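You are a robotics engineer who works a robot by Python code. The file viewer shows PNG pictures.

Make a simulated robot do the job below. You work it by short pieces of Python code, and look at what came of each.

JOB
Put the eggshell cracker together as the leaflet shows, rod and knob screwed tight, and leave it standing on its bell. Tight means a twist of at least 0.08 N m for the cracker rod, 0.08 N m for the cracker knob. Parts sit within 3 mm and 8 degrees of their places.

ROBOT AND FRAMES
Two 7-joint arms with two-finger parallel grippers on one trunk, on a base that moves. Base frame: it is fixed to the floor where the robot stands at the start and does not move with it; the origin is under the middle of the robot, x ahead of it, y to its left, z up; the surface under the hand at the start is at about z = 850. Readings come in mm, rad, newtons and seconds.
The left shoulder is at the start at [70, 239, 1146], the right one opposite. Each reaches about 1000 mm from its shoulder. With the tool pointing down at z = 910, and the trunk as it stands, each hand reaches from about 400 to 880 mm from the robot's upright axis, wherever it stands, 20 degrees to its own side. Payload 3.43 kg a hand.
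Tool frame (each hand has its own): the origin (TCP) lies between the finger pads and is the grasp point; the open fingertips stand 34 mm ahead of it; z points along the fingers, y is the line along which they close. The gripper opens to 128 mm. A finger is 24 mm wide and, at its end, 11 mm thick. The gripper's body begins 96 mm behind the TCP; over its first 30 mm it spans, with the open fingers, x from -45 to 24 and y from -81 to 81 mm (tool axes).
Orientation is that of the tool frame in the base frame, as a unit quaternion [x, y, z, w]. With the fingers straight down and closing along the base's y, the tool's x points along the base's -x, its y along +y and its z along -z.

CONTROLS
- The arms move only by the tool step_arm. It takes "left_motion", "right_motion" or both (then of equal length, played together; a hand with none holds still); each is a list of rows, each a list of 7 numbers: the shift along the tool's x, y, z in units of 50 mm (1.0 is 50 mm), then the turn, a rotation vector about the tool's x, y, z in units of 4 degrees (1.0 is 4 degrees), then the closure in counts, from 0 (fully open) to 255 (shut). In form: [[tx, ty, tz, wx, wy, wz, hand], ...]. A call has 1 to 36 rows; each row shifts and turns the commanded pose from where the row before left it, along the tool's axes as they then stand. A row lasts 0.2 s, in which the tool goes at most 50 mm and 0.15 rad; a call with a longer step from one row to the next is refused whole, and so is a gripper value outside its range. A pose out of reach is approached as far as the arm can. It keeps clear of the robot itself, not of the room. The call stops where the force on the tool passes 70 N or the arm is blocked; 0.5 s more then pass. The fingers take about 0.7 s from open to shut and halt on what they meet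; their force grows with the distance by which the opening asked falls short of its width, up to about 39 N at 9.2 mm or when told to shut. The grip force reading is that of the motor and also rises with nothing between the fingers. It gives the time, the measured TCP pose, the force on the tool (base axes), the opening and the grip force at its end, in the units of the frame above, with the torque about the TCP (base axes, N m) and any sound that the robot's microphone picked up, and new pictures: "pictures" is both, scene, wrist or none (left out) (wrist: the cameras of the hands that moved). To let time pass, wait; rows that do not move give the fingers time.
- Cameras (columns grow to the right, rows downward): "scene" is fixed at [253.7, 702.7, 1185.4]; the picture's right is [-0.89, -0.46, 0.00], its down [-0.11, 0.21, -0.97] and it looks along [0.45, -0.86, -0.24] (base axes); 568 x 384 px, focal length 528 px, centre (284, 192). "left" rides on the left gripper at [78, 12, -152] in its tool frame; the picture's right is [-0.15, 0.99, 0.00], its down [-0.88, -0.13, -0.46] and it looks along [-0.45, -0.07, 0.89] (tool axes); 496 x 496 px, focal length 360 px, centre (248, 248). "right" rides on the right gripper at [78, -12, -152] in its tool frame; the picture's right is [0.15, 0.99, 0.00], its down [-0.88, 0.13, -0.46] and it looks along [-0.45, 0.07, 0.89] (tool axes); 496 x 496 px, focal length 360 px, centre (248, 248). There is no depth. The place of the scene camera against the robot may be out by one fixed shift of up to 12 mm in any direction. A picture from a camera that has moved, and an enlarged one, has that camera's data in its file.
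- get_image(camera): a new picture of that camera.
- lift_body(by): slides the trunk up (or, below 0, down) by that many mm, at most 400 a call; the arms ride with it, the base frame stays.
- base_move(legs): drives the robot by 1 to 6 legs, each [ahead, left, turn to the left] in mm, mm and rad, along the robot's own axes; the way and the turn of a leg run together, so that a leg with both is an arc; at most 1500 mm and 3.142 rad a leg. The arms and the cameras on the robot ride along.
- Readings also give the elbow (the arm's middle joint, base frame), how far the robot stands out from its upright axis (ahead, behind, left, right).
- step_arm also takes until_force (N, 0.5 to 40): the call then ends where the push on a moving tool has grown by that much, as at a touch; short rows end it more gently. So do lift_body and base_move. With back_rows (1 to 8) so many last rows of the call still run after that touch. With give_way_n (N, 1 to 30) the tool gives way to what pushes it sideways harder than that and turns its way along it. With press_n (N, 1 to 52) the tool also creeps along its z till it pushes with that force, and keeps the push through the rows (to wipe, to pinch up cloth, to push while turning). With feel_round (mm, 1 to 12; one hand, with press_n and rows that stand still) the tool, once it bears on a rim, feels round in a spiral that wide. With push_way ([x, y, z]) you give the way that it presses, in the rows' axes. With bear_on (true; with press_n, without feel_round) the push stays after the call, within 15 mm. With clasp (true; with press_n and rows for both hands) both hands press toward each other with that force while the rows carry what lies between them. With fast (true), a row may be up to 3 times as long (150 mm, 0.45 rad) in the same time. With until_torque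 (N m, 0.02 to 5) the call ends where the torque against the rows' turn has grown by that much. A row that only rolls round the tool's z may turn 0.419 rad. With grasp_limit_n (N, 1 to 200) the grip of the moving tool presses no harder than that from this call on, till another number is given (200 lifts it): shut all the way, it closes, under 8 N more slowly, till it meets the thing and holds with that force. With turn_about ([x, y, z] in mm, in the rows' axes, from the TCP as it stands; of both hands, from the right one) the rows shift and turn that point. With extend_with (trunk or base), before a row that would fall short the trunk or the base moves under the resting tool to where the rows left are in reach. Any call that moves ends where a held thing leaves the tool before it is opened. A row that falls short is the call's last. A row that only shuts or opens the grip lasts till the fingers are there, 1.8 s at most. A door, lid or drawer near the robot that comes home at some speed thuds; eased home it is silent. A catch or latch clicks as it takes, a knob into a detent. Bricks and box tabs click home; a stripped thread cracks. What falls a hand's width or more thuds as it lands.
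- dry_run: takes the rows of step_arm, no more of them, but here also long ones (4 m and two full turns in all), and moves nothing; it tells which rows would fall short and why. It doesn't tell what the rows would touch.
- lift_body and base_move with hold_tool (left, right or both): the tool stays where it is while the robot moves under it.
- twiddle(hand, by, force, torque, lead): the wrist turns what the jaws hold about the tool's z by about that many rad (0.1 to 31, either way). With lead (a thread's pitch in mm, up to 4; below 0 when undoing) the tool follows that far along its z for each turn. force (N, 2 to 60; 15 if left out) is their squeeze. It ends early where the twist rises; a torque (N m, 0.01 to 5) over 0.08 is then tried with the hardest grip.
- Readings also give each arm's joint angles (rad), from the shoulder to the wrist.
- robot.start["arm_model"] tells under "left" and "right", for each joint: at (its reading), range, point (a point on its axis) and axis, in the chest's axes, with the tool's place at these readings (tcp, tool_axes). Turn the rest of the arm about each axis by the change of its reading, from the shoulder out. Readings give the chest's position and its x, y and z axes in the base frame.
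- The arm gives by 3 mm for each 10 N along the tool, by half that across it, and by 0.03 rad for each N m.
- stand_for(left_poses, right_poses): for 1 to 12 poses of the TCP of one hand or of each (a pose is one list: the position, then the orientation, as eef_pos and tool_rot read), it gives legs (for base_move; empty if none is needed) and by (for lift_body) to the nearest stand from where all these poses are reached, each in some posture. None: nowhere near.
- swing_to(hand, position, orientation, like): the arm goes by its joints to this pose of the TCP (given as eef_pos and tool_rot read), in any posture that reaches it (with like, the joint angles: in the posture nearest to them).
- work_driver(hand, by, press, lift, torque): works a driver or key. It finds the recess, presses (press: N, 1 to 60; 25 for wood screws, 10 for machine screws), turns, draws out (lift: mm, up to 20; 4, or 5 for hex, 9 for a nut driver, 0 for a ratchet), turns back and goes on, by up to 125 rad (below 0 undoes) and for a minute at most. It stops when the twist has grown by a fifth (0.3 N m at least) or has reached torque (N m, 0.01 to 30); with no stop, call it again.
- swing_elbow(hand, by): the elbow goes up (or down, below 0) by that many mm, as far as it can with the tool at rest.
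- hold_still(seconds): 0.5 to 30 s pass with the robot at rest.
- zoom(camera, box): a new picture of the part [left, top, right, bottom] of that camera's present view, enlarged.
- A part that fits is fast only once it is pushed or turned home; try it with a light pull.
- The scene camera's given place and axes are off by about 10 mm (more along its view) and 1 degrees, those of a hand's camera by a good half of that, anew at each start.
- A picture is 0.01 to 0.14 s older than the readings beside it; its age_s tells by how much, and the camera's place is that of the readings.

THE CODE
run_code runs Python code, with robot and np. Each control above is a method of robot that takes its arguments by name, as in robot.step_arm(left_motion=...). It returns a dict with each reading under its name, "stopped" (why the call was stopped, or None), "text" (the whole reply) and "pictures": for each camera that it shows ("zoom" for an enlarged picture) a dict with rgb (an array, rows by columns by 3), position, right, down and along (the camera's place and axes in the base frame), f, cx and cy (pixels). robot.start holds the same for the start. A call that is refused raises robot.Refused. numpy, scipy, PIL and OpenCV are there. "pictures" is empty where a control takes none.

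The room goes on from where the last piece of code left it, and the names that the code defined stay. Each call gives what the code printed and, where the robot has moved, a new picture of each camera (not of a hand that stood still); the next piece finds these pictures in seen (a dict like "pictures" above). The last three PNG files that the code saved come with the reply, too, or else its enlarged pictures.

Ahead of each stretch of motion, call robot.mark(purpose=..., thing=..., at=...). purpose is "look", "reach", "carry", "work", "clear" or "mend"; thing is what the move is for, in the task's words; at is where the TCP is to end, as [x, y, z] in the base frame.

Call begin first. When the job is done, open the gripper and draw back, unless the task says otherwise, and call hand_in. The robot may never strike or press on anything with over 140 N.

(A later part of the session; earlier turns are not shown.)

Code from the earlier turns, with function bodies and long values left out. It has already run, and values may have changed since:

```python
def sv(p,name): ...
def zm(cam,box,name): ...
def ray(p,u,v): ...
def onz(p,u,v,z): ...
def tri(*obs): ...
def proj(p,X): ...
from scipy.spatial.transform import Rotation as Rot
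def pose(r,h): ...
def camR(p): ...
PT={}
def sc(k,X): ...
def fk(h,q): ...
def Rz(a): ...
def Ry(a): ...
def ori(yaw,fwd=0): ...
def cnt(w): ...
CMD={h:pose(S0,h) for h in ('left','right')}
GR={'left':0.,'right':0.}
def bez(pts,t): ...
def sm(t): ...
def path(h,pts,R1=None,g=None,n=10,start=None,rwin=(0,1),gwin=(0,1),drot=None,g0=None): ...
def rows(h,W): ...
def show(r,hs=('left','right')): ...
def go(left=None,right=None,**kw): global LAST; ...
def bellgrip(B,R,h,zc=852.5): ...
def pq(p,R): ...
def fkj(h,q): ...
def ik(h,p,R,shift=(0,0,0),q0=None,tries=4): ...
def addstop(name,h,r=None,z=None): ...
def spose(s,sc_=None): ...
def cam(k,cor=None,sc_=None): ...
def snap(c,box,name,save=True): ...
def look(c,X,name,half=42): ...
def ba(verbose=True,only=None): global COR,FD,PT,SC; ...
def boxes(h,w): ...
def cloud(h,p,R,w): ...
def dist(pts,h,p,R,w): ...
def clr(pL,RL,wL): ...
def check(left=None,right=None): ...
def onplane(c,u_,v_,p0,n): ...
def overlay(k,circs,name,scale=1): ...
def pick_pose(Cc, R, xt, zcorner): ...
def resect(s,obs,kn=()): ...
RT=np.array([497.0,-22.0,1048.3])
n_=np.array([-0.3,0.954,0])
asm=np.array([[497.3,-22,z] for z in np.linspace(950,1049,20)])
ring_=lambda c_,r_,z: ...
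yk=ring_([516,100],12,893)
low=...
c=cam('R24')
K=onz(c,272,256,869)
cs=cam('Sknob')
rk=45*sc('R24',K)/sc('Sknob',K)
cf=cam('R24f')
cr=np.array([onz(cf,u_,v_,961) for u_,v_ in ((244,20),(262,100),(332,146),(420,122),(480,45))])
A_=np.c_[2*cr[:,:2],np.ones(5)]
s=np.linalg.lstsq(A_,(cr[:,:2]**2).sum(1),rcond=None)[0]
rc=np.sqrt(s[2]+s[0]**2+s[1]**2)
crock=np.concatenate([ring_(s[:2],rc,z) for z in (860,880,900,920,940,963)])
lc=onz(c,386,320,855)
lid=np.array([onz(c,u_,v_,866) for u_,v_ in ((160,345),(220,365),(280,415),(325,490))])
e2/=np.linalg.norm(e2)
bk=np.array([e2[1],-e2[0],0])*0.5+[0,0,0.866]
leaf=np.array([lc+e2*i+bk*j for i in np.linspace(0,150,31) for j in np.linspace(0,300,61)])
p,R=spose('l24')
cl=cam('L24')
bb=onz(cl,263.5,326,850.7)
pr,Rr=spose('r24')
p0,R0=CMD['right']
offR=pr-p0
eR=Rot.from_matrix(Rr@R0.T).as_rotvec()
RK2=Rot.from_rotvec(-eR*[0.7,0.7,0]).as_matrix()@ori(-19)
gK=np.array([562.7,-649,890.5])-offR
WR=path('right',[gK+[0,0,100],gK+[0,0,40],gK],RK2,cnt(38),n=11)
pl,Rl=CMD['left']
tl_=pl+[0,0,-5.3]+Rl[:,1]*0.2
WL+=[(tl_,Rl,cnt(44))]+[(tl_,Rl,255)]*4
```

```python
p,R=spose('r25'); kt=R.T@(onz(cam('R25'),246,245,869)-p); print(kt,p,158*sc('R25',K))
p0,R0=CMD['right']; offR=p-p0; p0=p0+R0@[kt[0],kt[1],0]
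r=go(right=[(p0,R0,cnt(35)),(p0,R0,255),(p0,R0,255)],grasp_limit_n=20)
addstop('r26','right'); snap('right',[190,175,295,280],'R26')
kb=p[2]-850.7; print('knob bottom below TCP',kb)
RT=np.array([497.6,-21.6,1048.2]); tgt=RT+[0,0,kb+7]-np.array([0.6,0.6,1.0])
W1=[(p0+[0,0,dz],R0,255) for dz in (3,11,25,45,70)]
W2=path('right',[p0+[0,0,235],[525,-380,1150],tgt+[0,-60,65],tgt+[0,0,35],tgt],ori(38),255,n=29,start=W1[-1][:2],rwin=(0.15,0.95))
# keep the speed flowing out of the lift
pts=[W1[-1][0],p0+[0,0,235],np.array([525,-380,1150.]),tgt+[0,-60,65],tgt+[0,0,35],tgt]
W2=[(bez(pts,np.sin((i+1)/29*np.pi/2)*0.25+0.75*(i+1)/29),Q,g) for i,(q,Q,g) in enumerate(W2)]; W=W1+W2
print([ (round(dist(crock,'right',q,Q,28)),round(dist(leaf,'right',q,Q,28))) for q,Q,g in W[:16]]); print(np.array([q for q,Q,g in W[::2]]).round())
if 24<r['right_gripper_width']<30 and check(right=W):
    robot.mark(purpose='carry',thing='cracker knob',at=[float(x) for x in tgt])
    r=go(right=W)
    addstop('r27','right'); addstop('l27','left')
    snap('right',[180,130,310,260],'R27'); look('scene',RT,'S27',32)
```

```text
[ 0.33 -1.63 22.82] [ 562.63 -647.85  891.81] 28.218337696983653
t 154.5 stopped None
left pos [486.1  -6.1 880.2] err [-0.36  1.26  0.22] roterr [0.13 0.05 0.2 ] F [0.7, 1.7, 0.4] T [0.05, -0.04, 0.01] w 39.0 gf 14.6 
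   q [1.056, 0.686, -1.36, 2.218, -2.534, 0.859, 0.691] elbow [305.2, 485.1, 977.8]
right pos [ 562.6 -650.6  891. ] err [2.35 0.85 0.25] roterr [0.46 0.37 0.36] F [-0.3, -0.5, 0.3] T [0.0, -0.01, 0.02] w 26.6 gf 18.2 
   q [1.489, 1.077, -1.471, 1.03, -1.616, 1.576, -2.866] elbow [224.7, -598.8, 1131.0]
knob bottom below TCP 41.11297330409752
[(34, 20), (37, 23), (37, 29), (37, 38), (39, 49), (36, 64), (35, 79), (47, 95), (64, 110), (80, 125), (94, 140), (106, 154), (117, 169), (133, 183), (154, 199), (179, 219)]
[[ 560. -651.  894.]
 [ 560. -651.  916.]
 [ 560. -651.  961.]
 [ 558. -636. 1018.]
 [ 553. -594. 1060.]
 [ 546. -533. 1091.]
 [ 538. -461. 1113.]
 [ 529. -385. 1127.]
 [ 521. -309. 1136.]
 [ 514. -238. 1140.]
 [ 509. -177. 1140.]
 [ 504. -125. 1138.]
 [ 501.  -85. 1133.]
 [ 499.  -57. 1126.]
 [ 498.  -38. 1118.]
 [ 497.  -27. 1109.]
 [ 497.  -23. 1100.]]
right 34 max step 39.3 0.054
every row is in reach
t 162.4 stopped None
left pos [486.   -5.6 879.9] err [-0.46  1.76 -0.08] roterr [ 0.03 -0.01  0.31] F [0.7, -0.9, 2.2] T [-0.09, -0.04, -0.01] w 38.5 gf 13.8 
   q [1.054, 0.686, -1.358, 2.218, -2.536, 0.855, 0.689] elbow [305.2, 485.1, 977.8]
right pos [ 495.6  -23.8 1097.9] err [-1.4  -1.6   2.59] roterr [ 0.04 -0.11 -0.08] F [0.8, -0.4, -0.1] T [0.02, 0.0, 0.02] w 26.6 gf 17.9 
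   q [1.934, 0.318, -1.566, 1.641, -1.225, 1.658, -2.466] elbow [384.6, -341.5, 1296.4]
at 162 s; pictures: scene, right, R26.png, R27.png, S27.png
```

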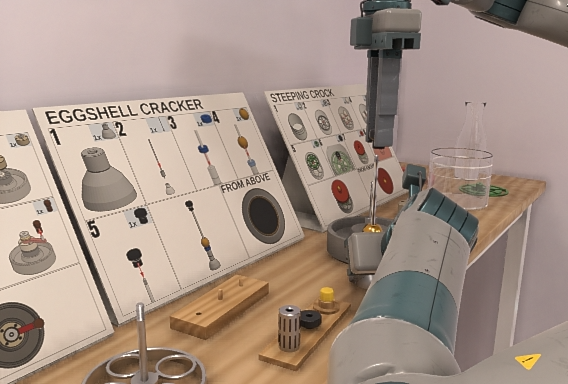

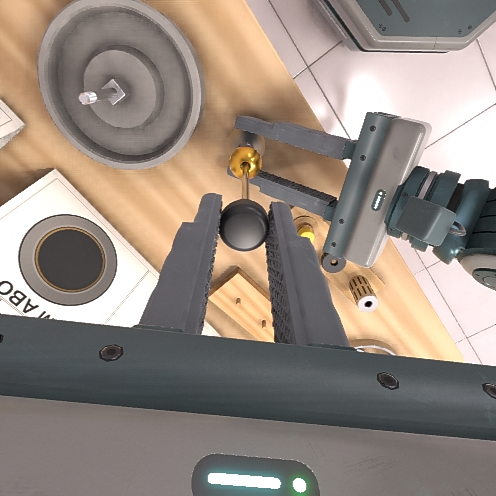

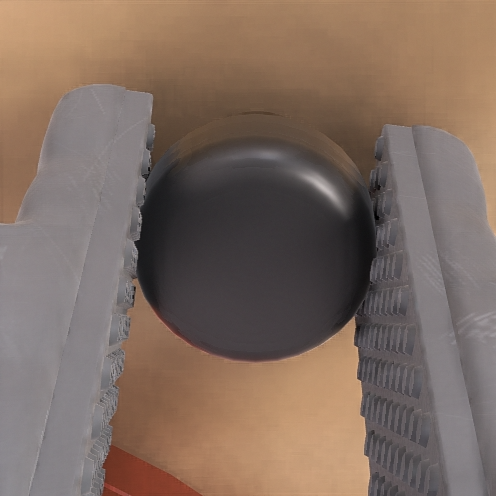

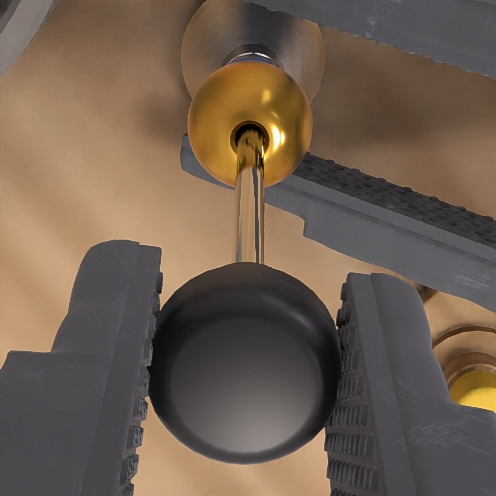

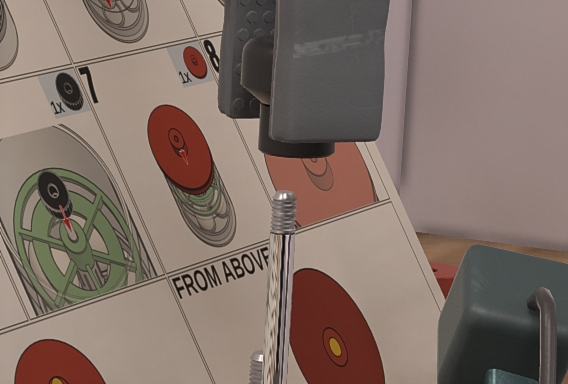

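```python
p,R=spose('r27'); cS=cam('S27'); cR=cam('R27')
kS=onplane(cS,296.5,150.5,RT,n_); tS=onplane(cS,284.5,193,RT,n_); print('S',kS,tS)
kR=onz(cR,245,363,p[2]-22); rR=onplane(cR,248.5,262,RT,R[:,0]); bR=onplane(cR,250.5,150,RT,R[:,0]); print('R',p,kR,rR,bR,R.T@(kR-p),R.T@(rR-p),R.T@(bR-p))
eS=np.array([n_[1],-n_[0]]); eY=R[:2,1]
dxy=np.linalg.solve(np.array([eS,eY]),[(tS-kS)[:2]@eS,(rR-kR)[:2]@eY]); print(dxy, RT[:2]-kR[:2], 'gap',kS[2]-tS[2], R[:,2]*57.3)
snap('left',[170,0,330,200],'L27'); cl=cam('L27')
```

```text
S [ 495.84  -22.15 1058.6 ] [ 497.99  -21.48 1048.24]
R [ 495.33  -22.56 1098.1 ] [ 495.18  -22.7  1076.1 ] [ 496.93  -20.68 1025.48] [497.06 -20.64 949.97] [ 0.24 -0.01 22.  ] [-2.3   0.53 72.62] [ -2.3    0.52 148.14]
[1.73 2.  ] [2.42 1.1 ] gap 10.355877991145007 [  0.09   0.04 -57.3 ]
at 162 s; pictures: L27.png
```

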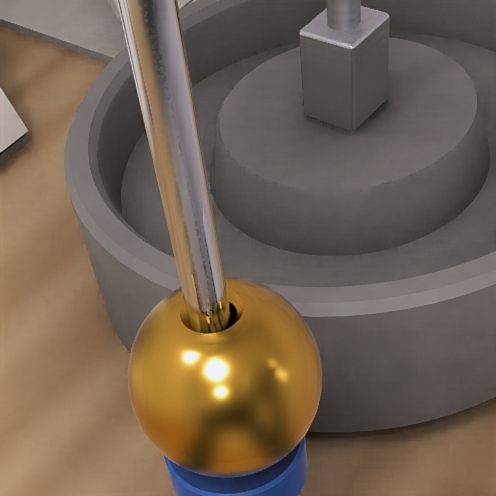

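```python
p0,R0=CMD['right']; dxy=np.array([1.8,1.85,0])
W=[(p0+dxy*f+[0,0,-dz],R0,255) for f,dz in ((0.55,2),(1,4.5),(1,7),(1,9),(1,10.3),(1,11.3),(1,12.3),(1,13.3),(1,14.2),(1,15),(1,15.7),(1,16.4),(1,17),(1,17.6),(1,18.2))]
robot.mark(purpose='carry',thing='cracker knob',at=[float(x) for x in p0+dxy-[0,0,16]])
r=go(right=W,until_force=3.5)
addstop('r28','right'); addstop('l28','left')
snap('right',[180,130,310,260],'R28'); look('scene',RT,'S28',32); print(r['text'][-700:])
```

```text
t 165.8 stopped stopped in row 15 (right hand): the force on the tool changed by as much as was asked; the commanded pose now lies on the row's line, as far along as the tool got
left pos [486.1  -5.4 880. ] err [-0.36  1.96  0.02] roterr [-0.08 -0.01  0.22] F [0.3, 0.3, 1.6] T [-0.05, 0.01, -0.01] w 38.5 gf 13.5 
   q [1.056, 0.686, -1.358, 2.218, -2.532, 0.857, 0.689] elbow [305.2, 485.1, 977.8]
right pos [ 497.4  -21.  1081.8] err [0. 0. 0.] roterr [0. 0. 0.] F [-0.6, -0.3, -0.6] T [0.02, 0.02, 0.01] w 26.6 gf 17.8 
   q [1.909, 0.314, -1.574, 1.648, -1.246, 1.644, -2.461] elbow [387.3, -342.2, 1282.9]
.3, -0.6]
right_ft_torque: [0.02, 0.02, 0.01]
right_gripper_width: 26.6
right_grasp_force: 17.8
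right_joint angles: [1.909, 0.314, -1.574, 1.648, -1.246, 1.644, -2.461]
right_elbow: [387.3, -342.2, 1282.9]
right joints allow a turn about the tool's z of: [6.109, -0.524]
trunk travel left (down, up): [-627.0, 313.0]
robot x, y, heading: [-75.1, 1.2, -0.004]
stands out: [633.0, 299.0, 562.0, 403.0]
chest position: [-71.7, 0.6, 1146.9]
chest axes: [[1.0, -0.0001, -0.0041], [0.0001, 1.0, -0.0005], [0.0041, 0.0005, 1.0]]
stops so far: 1
stopped in row 15 (right hand): the force on the tool changed by as much as was asked; the commanded pose now lies on the row's line, as far along as the tool got
at 166 s; pictures: scene, right, R28.png, S28.png
```

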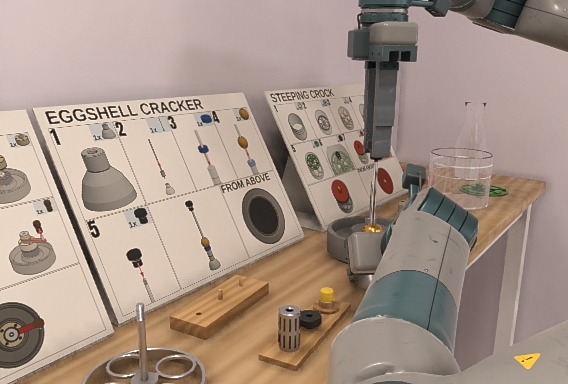

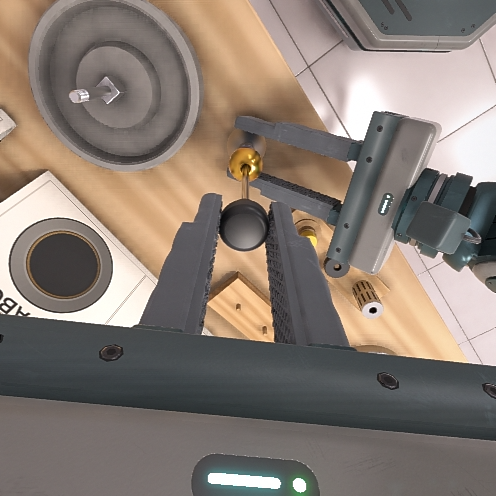

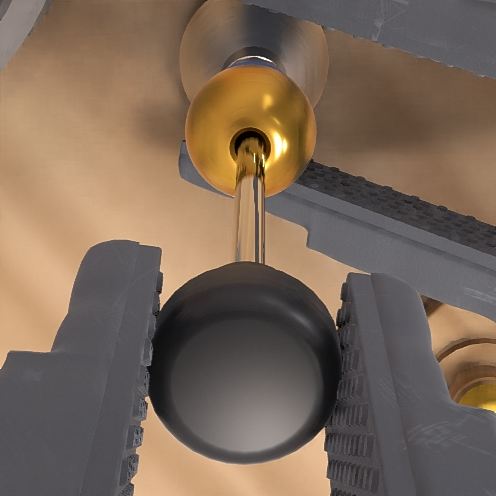

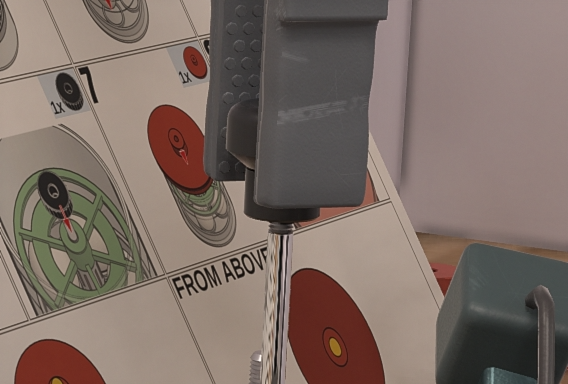

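```python
snap('left',[200,100,310,300],'L28',False)
robot.mark(purpose='work',thing='cracker knob',at=[497.4,-21.2,1077.5])
r=robot.twiddle(hand='right',by=26,force=15,torque=0.15,lead=1.4); LAST=r; print(r['text'])
CMD['right']=pose(r,'right'); GR['right']=cnt(r['right_gripper_width'])
addstop('l29','left');addstop('r29','right')
snap('right',[180,130,310,260],'R29'); look('scene',RT,'S29',32); snap('left',[200,100,310,300],'L29')
```

```text
clock: 229.6
left_eef_pos: [487.3, -4.7, 882.5]
left_tool_rot: [0.78, -0.403, 0.425, 0.221]
left_wrist_force: [-0.3, -0.1, 4.7]
left_mean force: [-0.41, 0.21, 4.46]
left_ft_torque: [-0.09, -0.03, 0.08]
left_gripper_width: 37.6
left_grasp_force: 13.0
left_joint angles: [1.052, 0.688, -1.356, 2.22, -2.538, 0.855, 0.693]
left_elbow: [300.9, 487.5, 977.9]
right_eef_pos: [498.2, -20.0, 1078.8]
right_tool_rot: [0.588, 0.809, 0.003, -0.004]
right_wrist_force: [-0.4, -0.3, -0.2]
right_mean force: [-0.27, 0.07, -0.17]
right_ft_torque: [0.01, 0.02, 0.01]
right_gripper_width: 41.3
right_grasp_force: 0.0
right_joint angles: [1.721, 0.295, -1.312, 1.649, -1.396, 1.847, -0.485]
right_elbow: [405.5, -334.7, 1215.9]
trunk travel left (down, up): [-627.0, 313.0]
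robot x, y, heading: [-75.1, 1.2, -0.004]
stands out: [644.0, 299.0, 562.0, 406.0]
chest position: [-72.0, 0.7, 1147.0]
chest axes: [[1.0, -0.0001, -0.0039], [0.0001, 1.0, -0.0006], [0.0039, 0.0006, 1.0]]
stops so far: 1
fingers rolled: 24.871
strokes: 11
stopped: the twist at the wrist rose to the torque asked for
at 230 s; pictures: scene, right, R29.png, S29.png, L29.png
```

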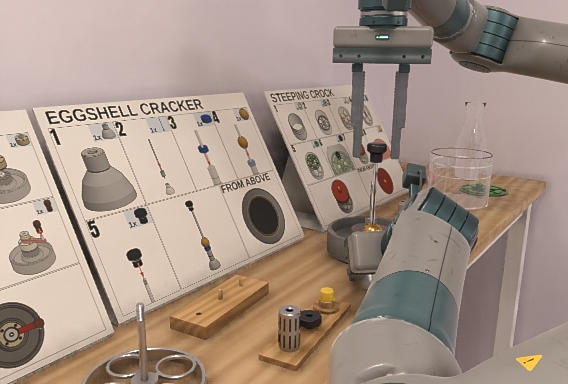

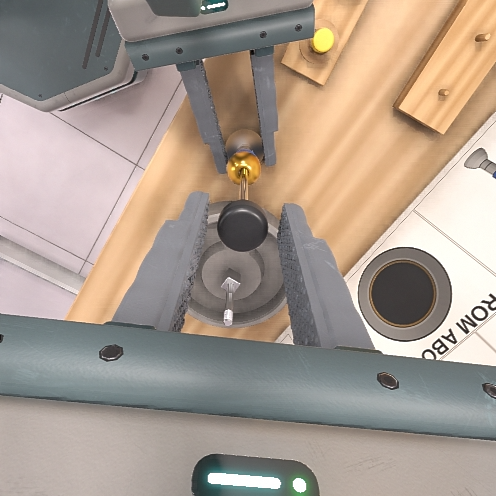

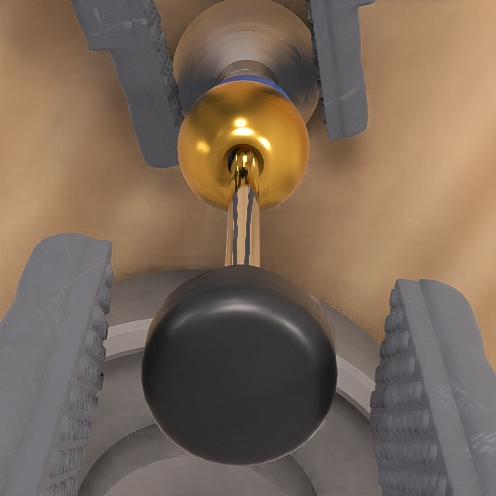

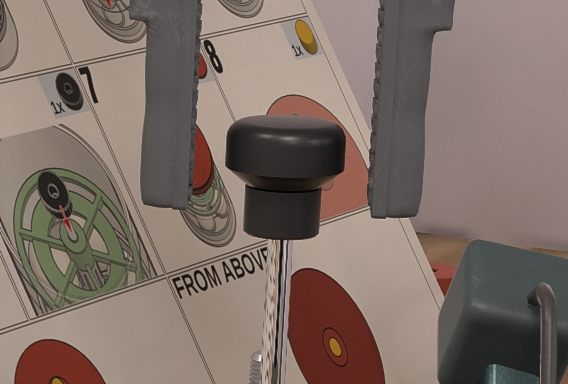

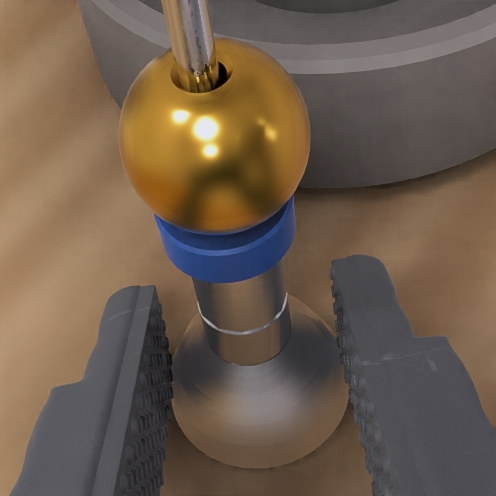

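```python
pl,Rl=CMD['left']; pr,Rr=CMD['right']
WL=[(pl+[0,0,1.2],Rl,cnt(44)),(pl+[0,0,2.5],Rl,cnt(52)),(pl+[0,0,3.5],Rl,cnt(58))]
endL=pl-Rl[:,2]*75+[25,15,55]
WL+=path('left',[pl-Rl[:,2]*50+[0,0,15],endL],None,cnt(64),n=10,start=WL[-1][:2],g0=cnt(58))
endR=pr+[-10,-110,45]
WR=path('right',[pr+[0,0,45],pr+[0,-25,60],endR],None,cnt(64),n=13,gwin=(0,0.3))
knob=np.concatenate([ring_([497.6,-21.4],14,z) for z in (1052,1064)])
print([round(dist(knob,'right',q,Q,41)) for q,Q,g in WR],[round(dist(low,'left',q,Q,128*(1-g/255))) for q,Q,g in WL],[round(dist(yk,'left',q,Q,64)) for q,Q,g in WL])
if check(left=WL,right=WR):
    robot.mark(purpose='clear',thing='eggshell cracker',at=[float(x) for x in endR])
    r=go(left=WL,right=WR)
    addstop('l30','left');addstop('r30','right')
    snap('scene',[300,130,450,300],'S30'); look('left',[497.5,-22,895],'L30',90); print([k for k in r if 'sound' in k])
```

```text
[6, 6, 6, 11, 17, 23, 28, 33, 40, 51, 62, 72, 79] [2, 6, 9, 9, 12, 18, 17, 19, 19, 24, 30, 37, 41] [22, 24, 24, 29, 30, 31, 33, 37, 42, 46, 50, 55, 59]
left 13 max step 15.4 0.0
right 13 max step 16.1 0.0
every row is in reach
t 233.5 stopped None
left pos [474.3  59.6 976.7] err [-1.09  0.43  0.87] roterr [-0.13 -0.1   0.24] F [0.3, 0.0, 0.2] T [-0.03, -0.03, -0.01] w 64.2 gf 0.1 
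   q [1.241, 0.869, -1.297, 2.353, -2.26, 0.867, 0.653] elbow [281.0, 544.7, 1057.9]
right pos [ 487.8 -128.5 1124.2] err [-0.4  1.5  0.4] roterr [-0.03  0.16  0.  ] F [-0.2, 0.1, 0.0] T [0.02, -0.03, 0.01] w 64.1 gf 0.0 
   q [1.932, 0.543, -1.492, 1.745, -1.21, 1.763, -0.632] elbow [349.7, -430.3, 1281.6]
[]
at 234 s; pictures: scene, right, left, S30.png, L30.png
```

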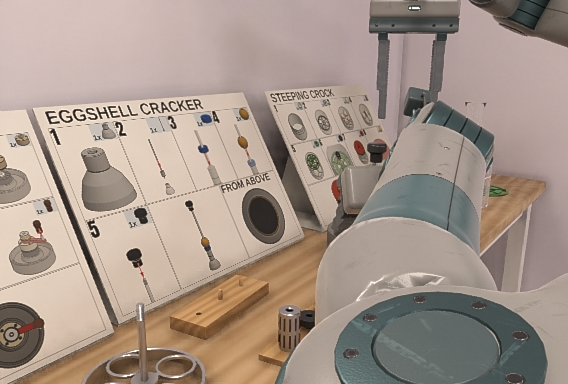

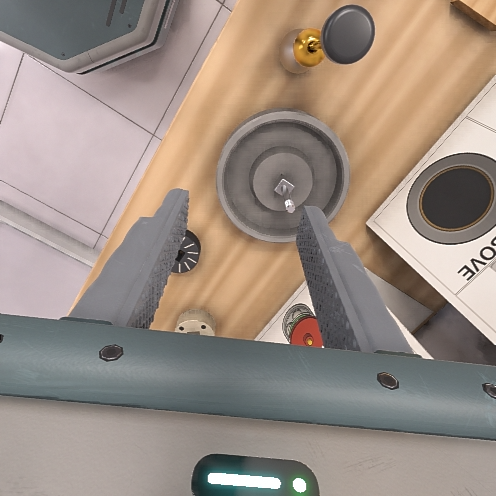

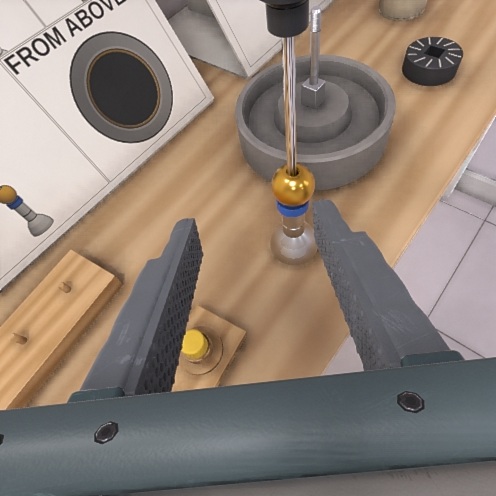

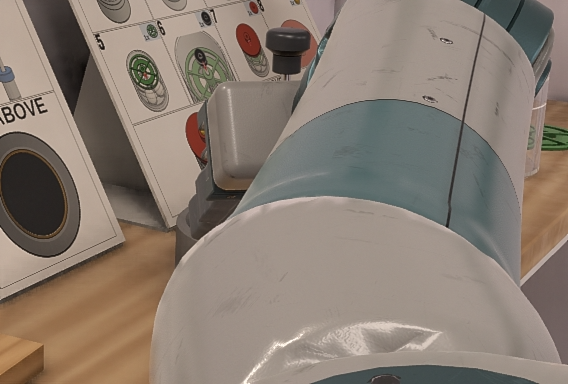

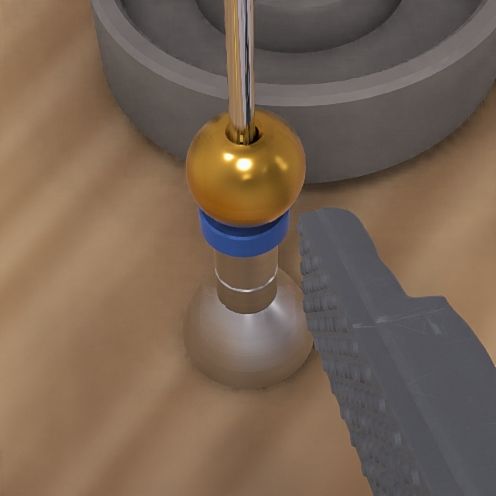

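```python
snap('right',[265,0,385,120],'R30'); snap('right',None,'R30f',False); snap('left',None,'L30f',False)
print('ball',tri((cam('L30'),245.5,167),(cam('R30f'),311,47.5)))
print('knob head',tri((cam('S30'),288,39),(cam('R30f'),348,34)))
print('bell base',onz(cam('L30'),249,327,850.7))
print('spindle',proj(cam('R30f'),PT['spin']),'disc',proj(cam('L30f'),PT['disc']))
allp=np.concatenate([low,asm,knob]); print('clear',dist(allp,'left',*pose(LAST,'left'),64),dist(allp,'right',*pose(LAST,'right'),64))
overlay('L30',[([497.6,-21.6,850.7],21),([497.6,-21.6,888.5],9),([497.6,-21.6,908.8],12)],'o.png',2)
```

```text
ball (array([497.11, -19.54, 933.56]), [0.34, 0.34])
knob head (array([ 497.24,  -18.72, 1060.03]), [0.22, 0.22])
bell base [498.04 -21.82 850.7 ]
spindle [290.84 210.41] disc [434.23  51.5 ]
clear 42.239666086899135 77.08692184595837
at 234 s; pictures: R30.png, o.png
```

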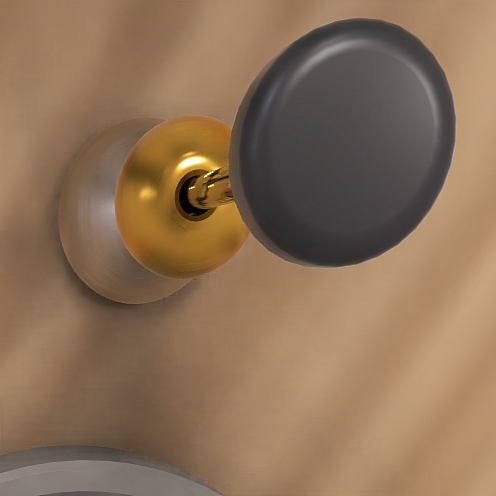

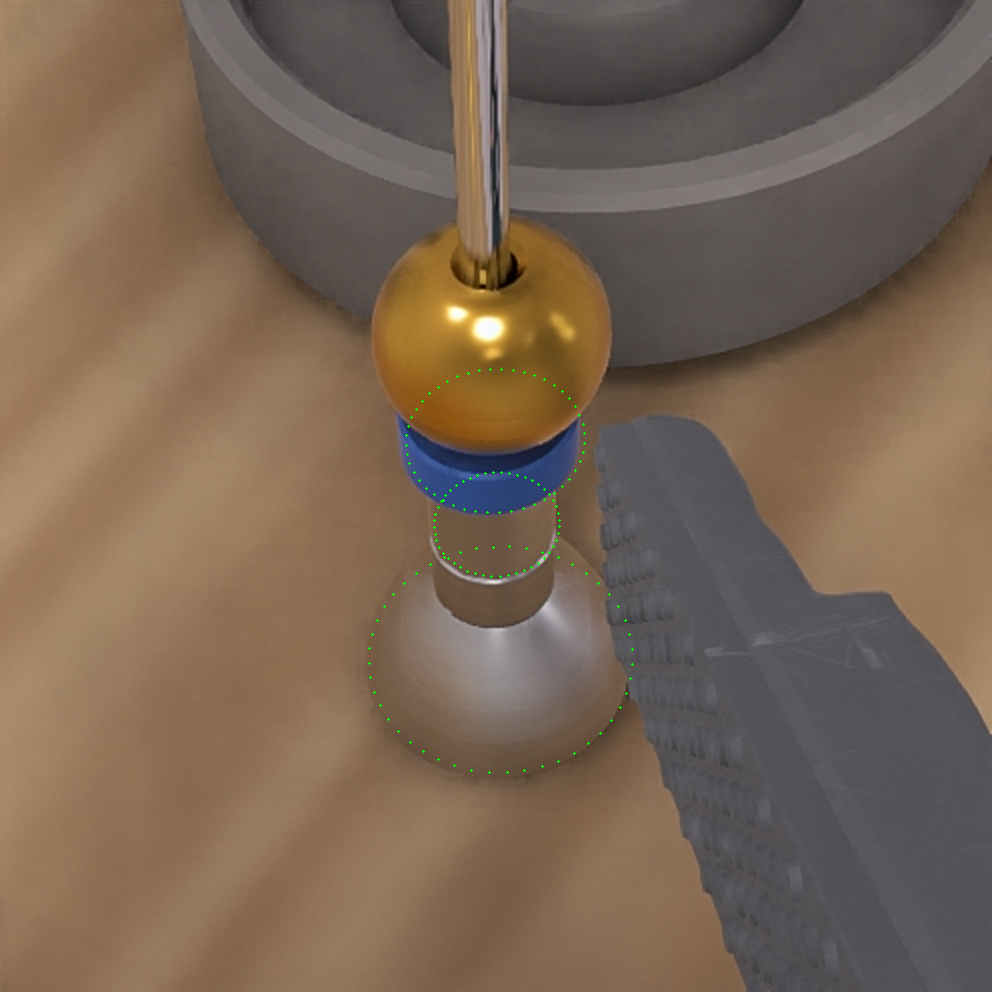

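Request:
hand_in()

```text
Handed in.
```

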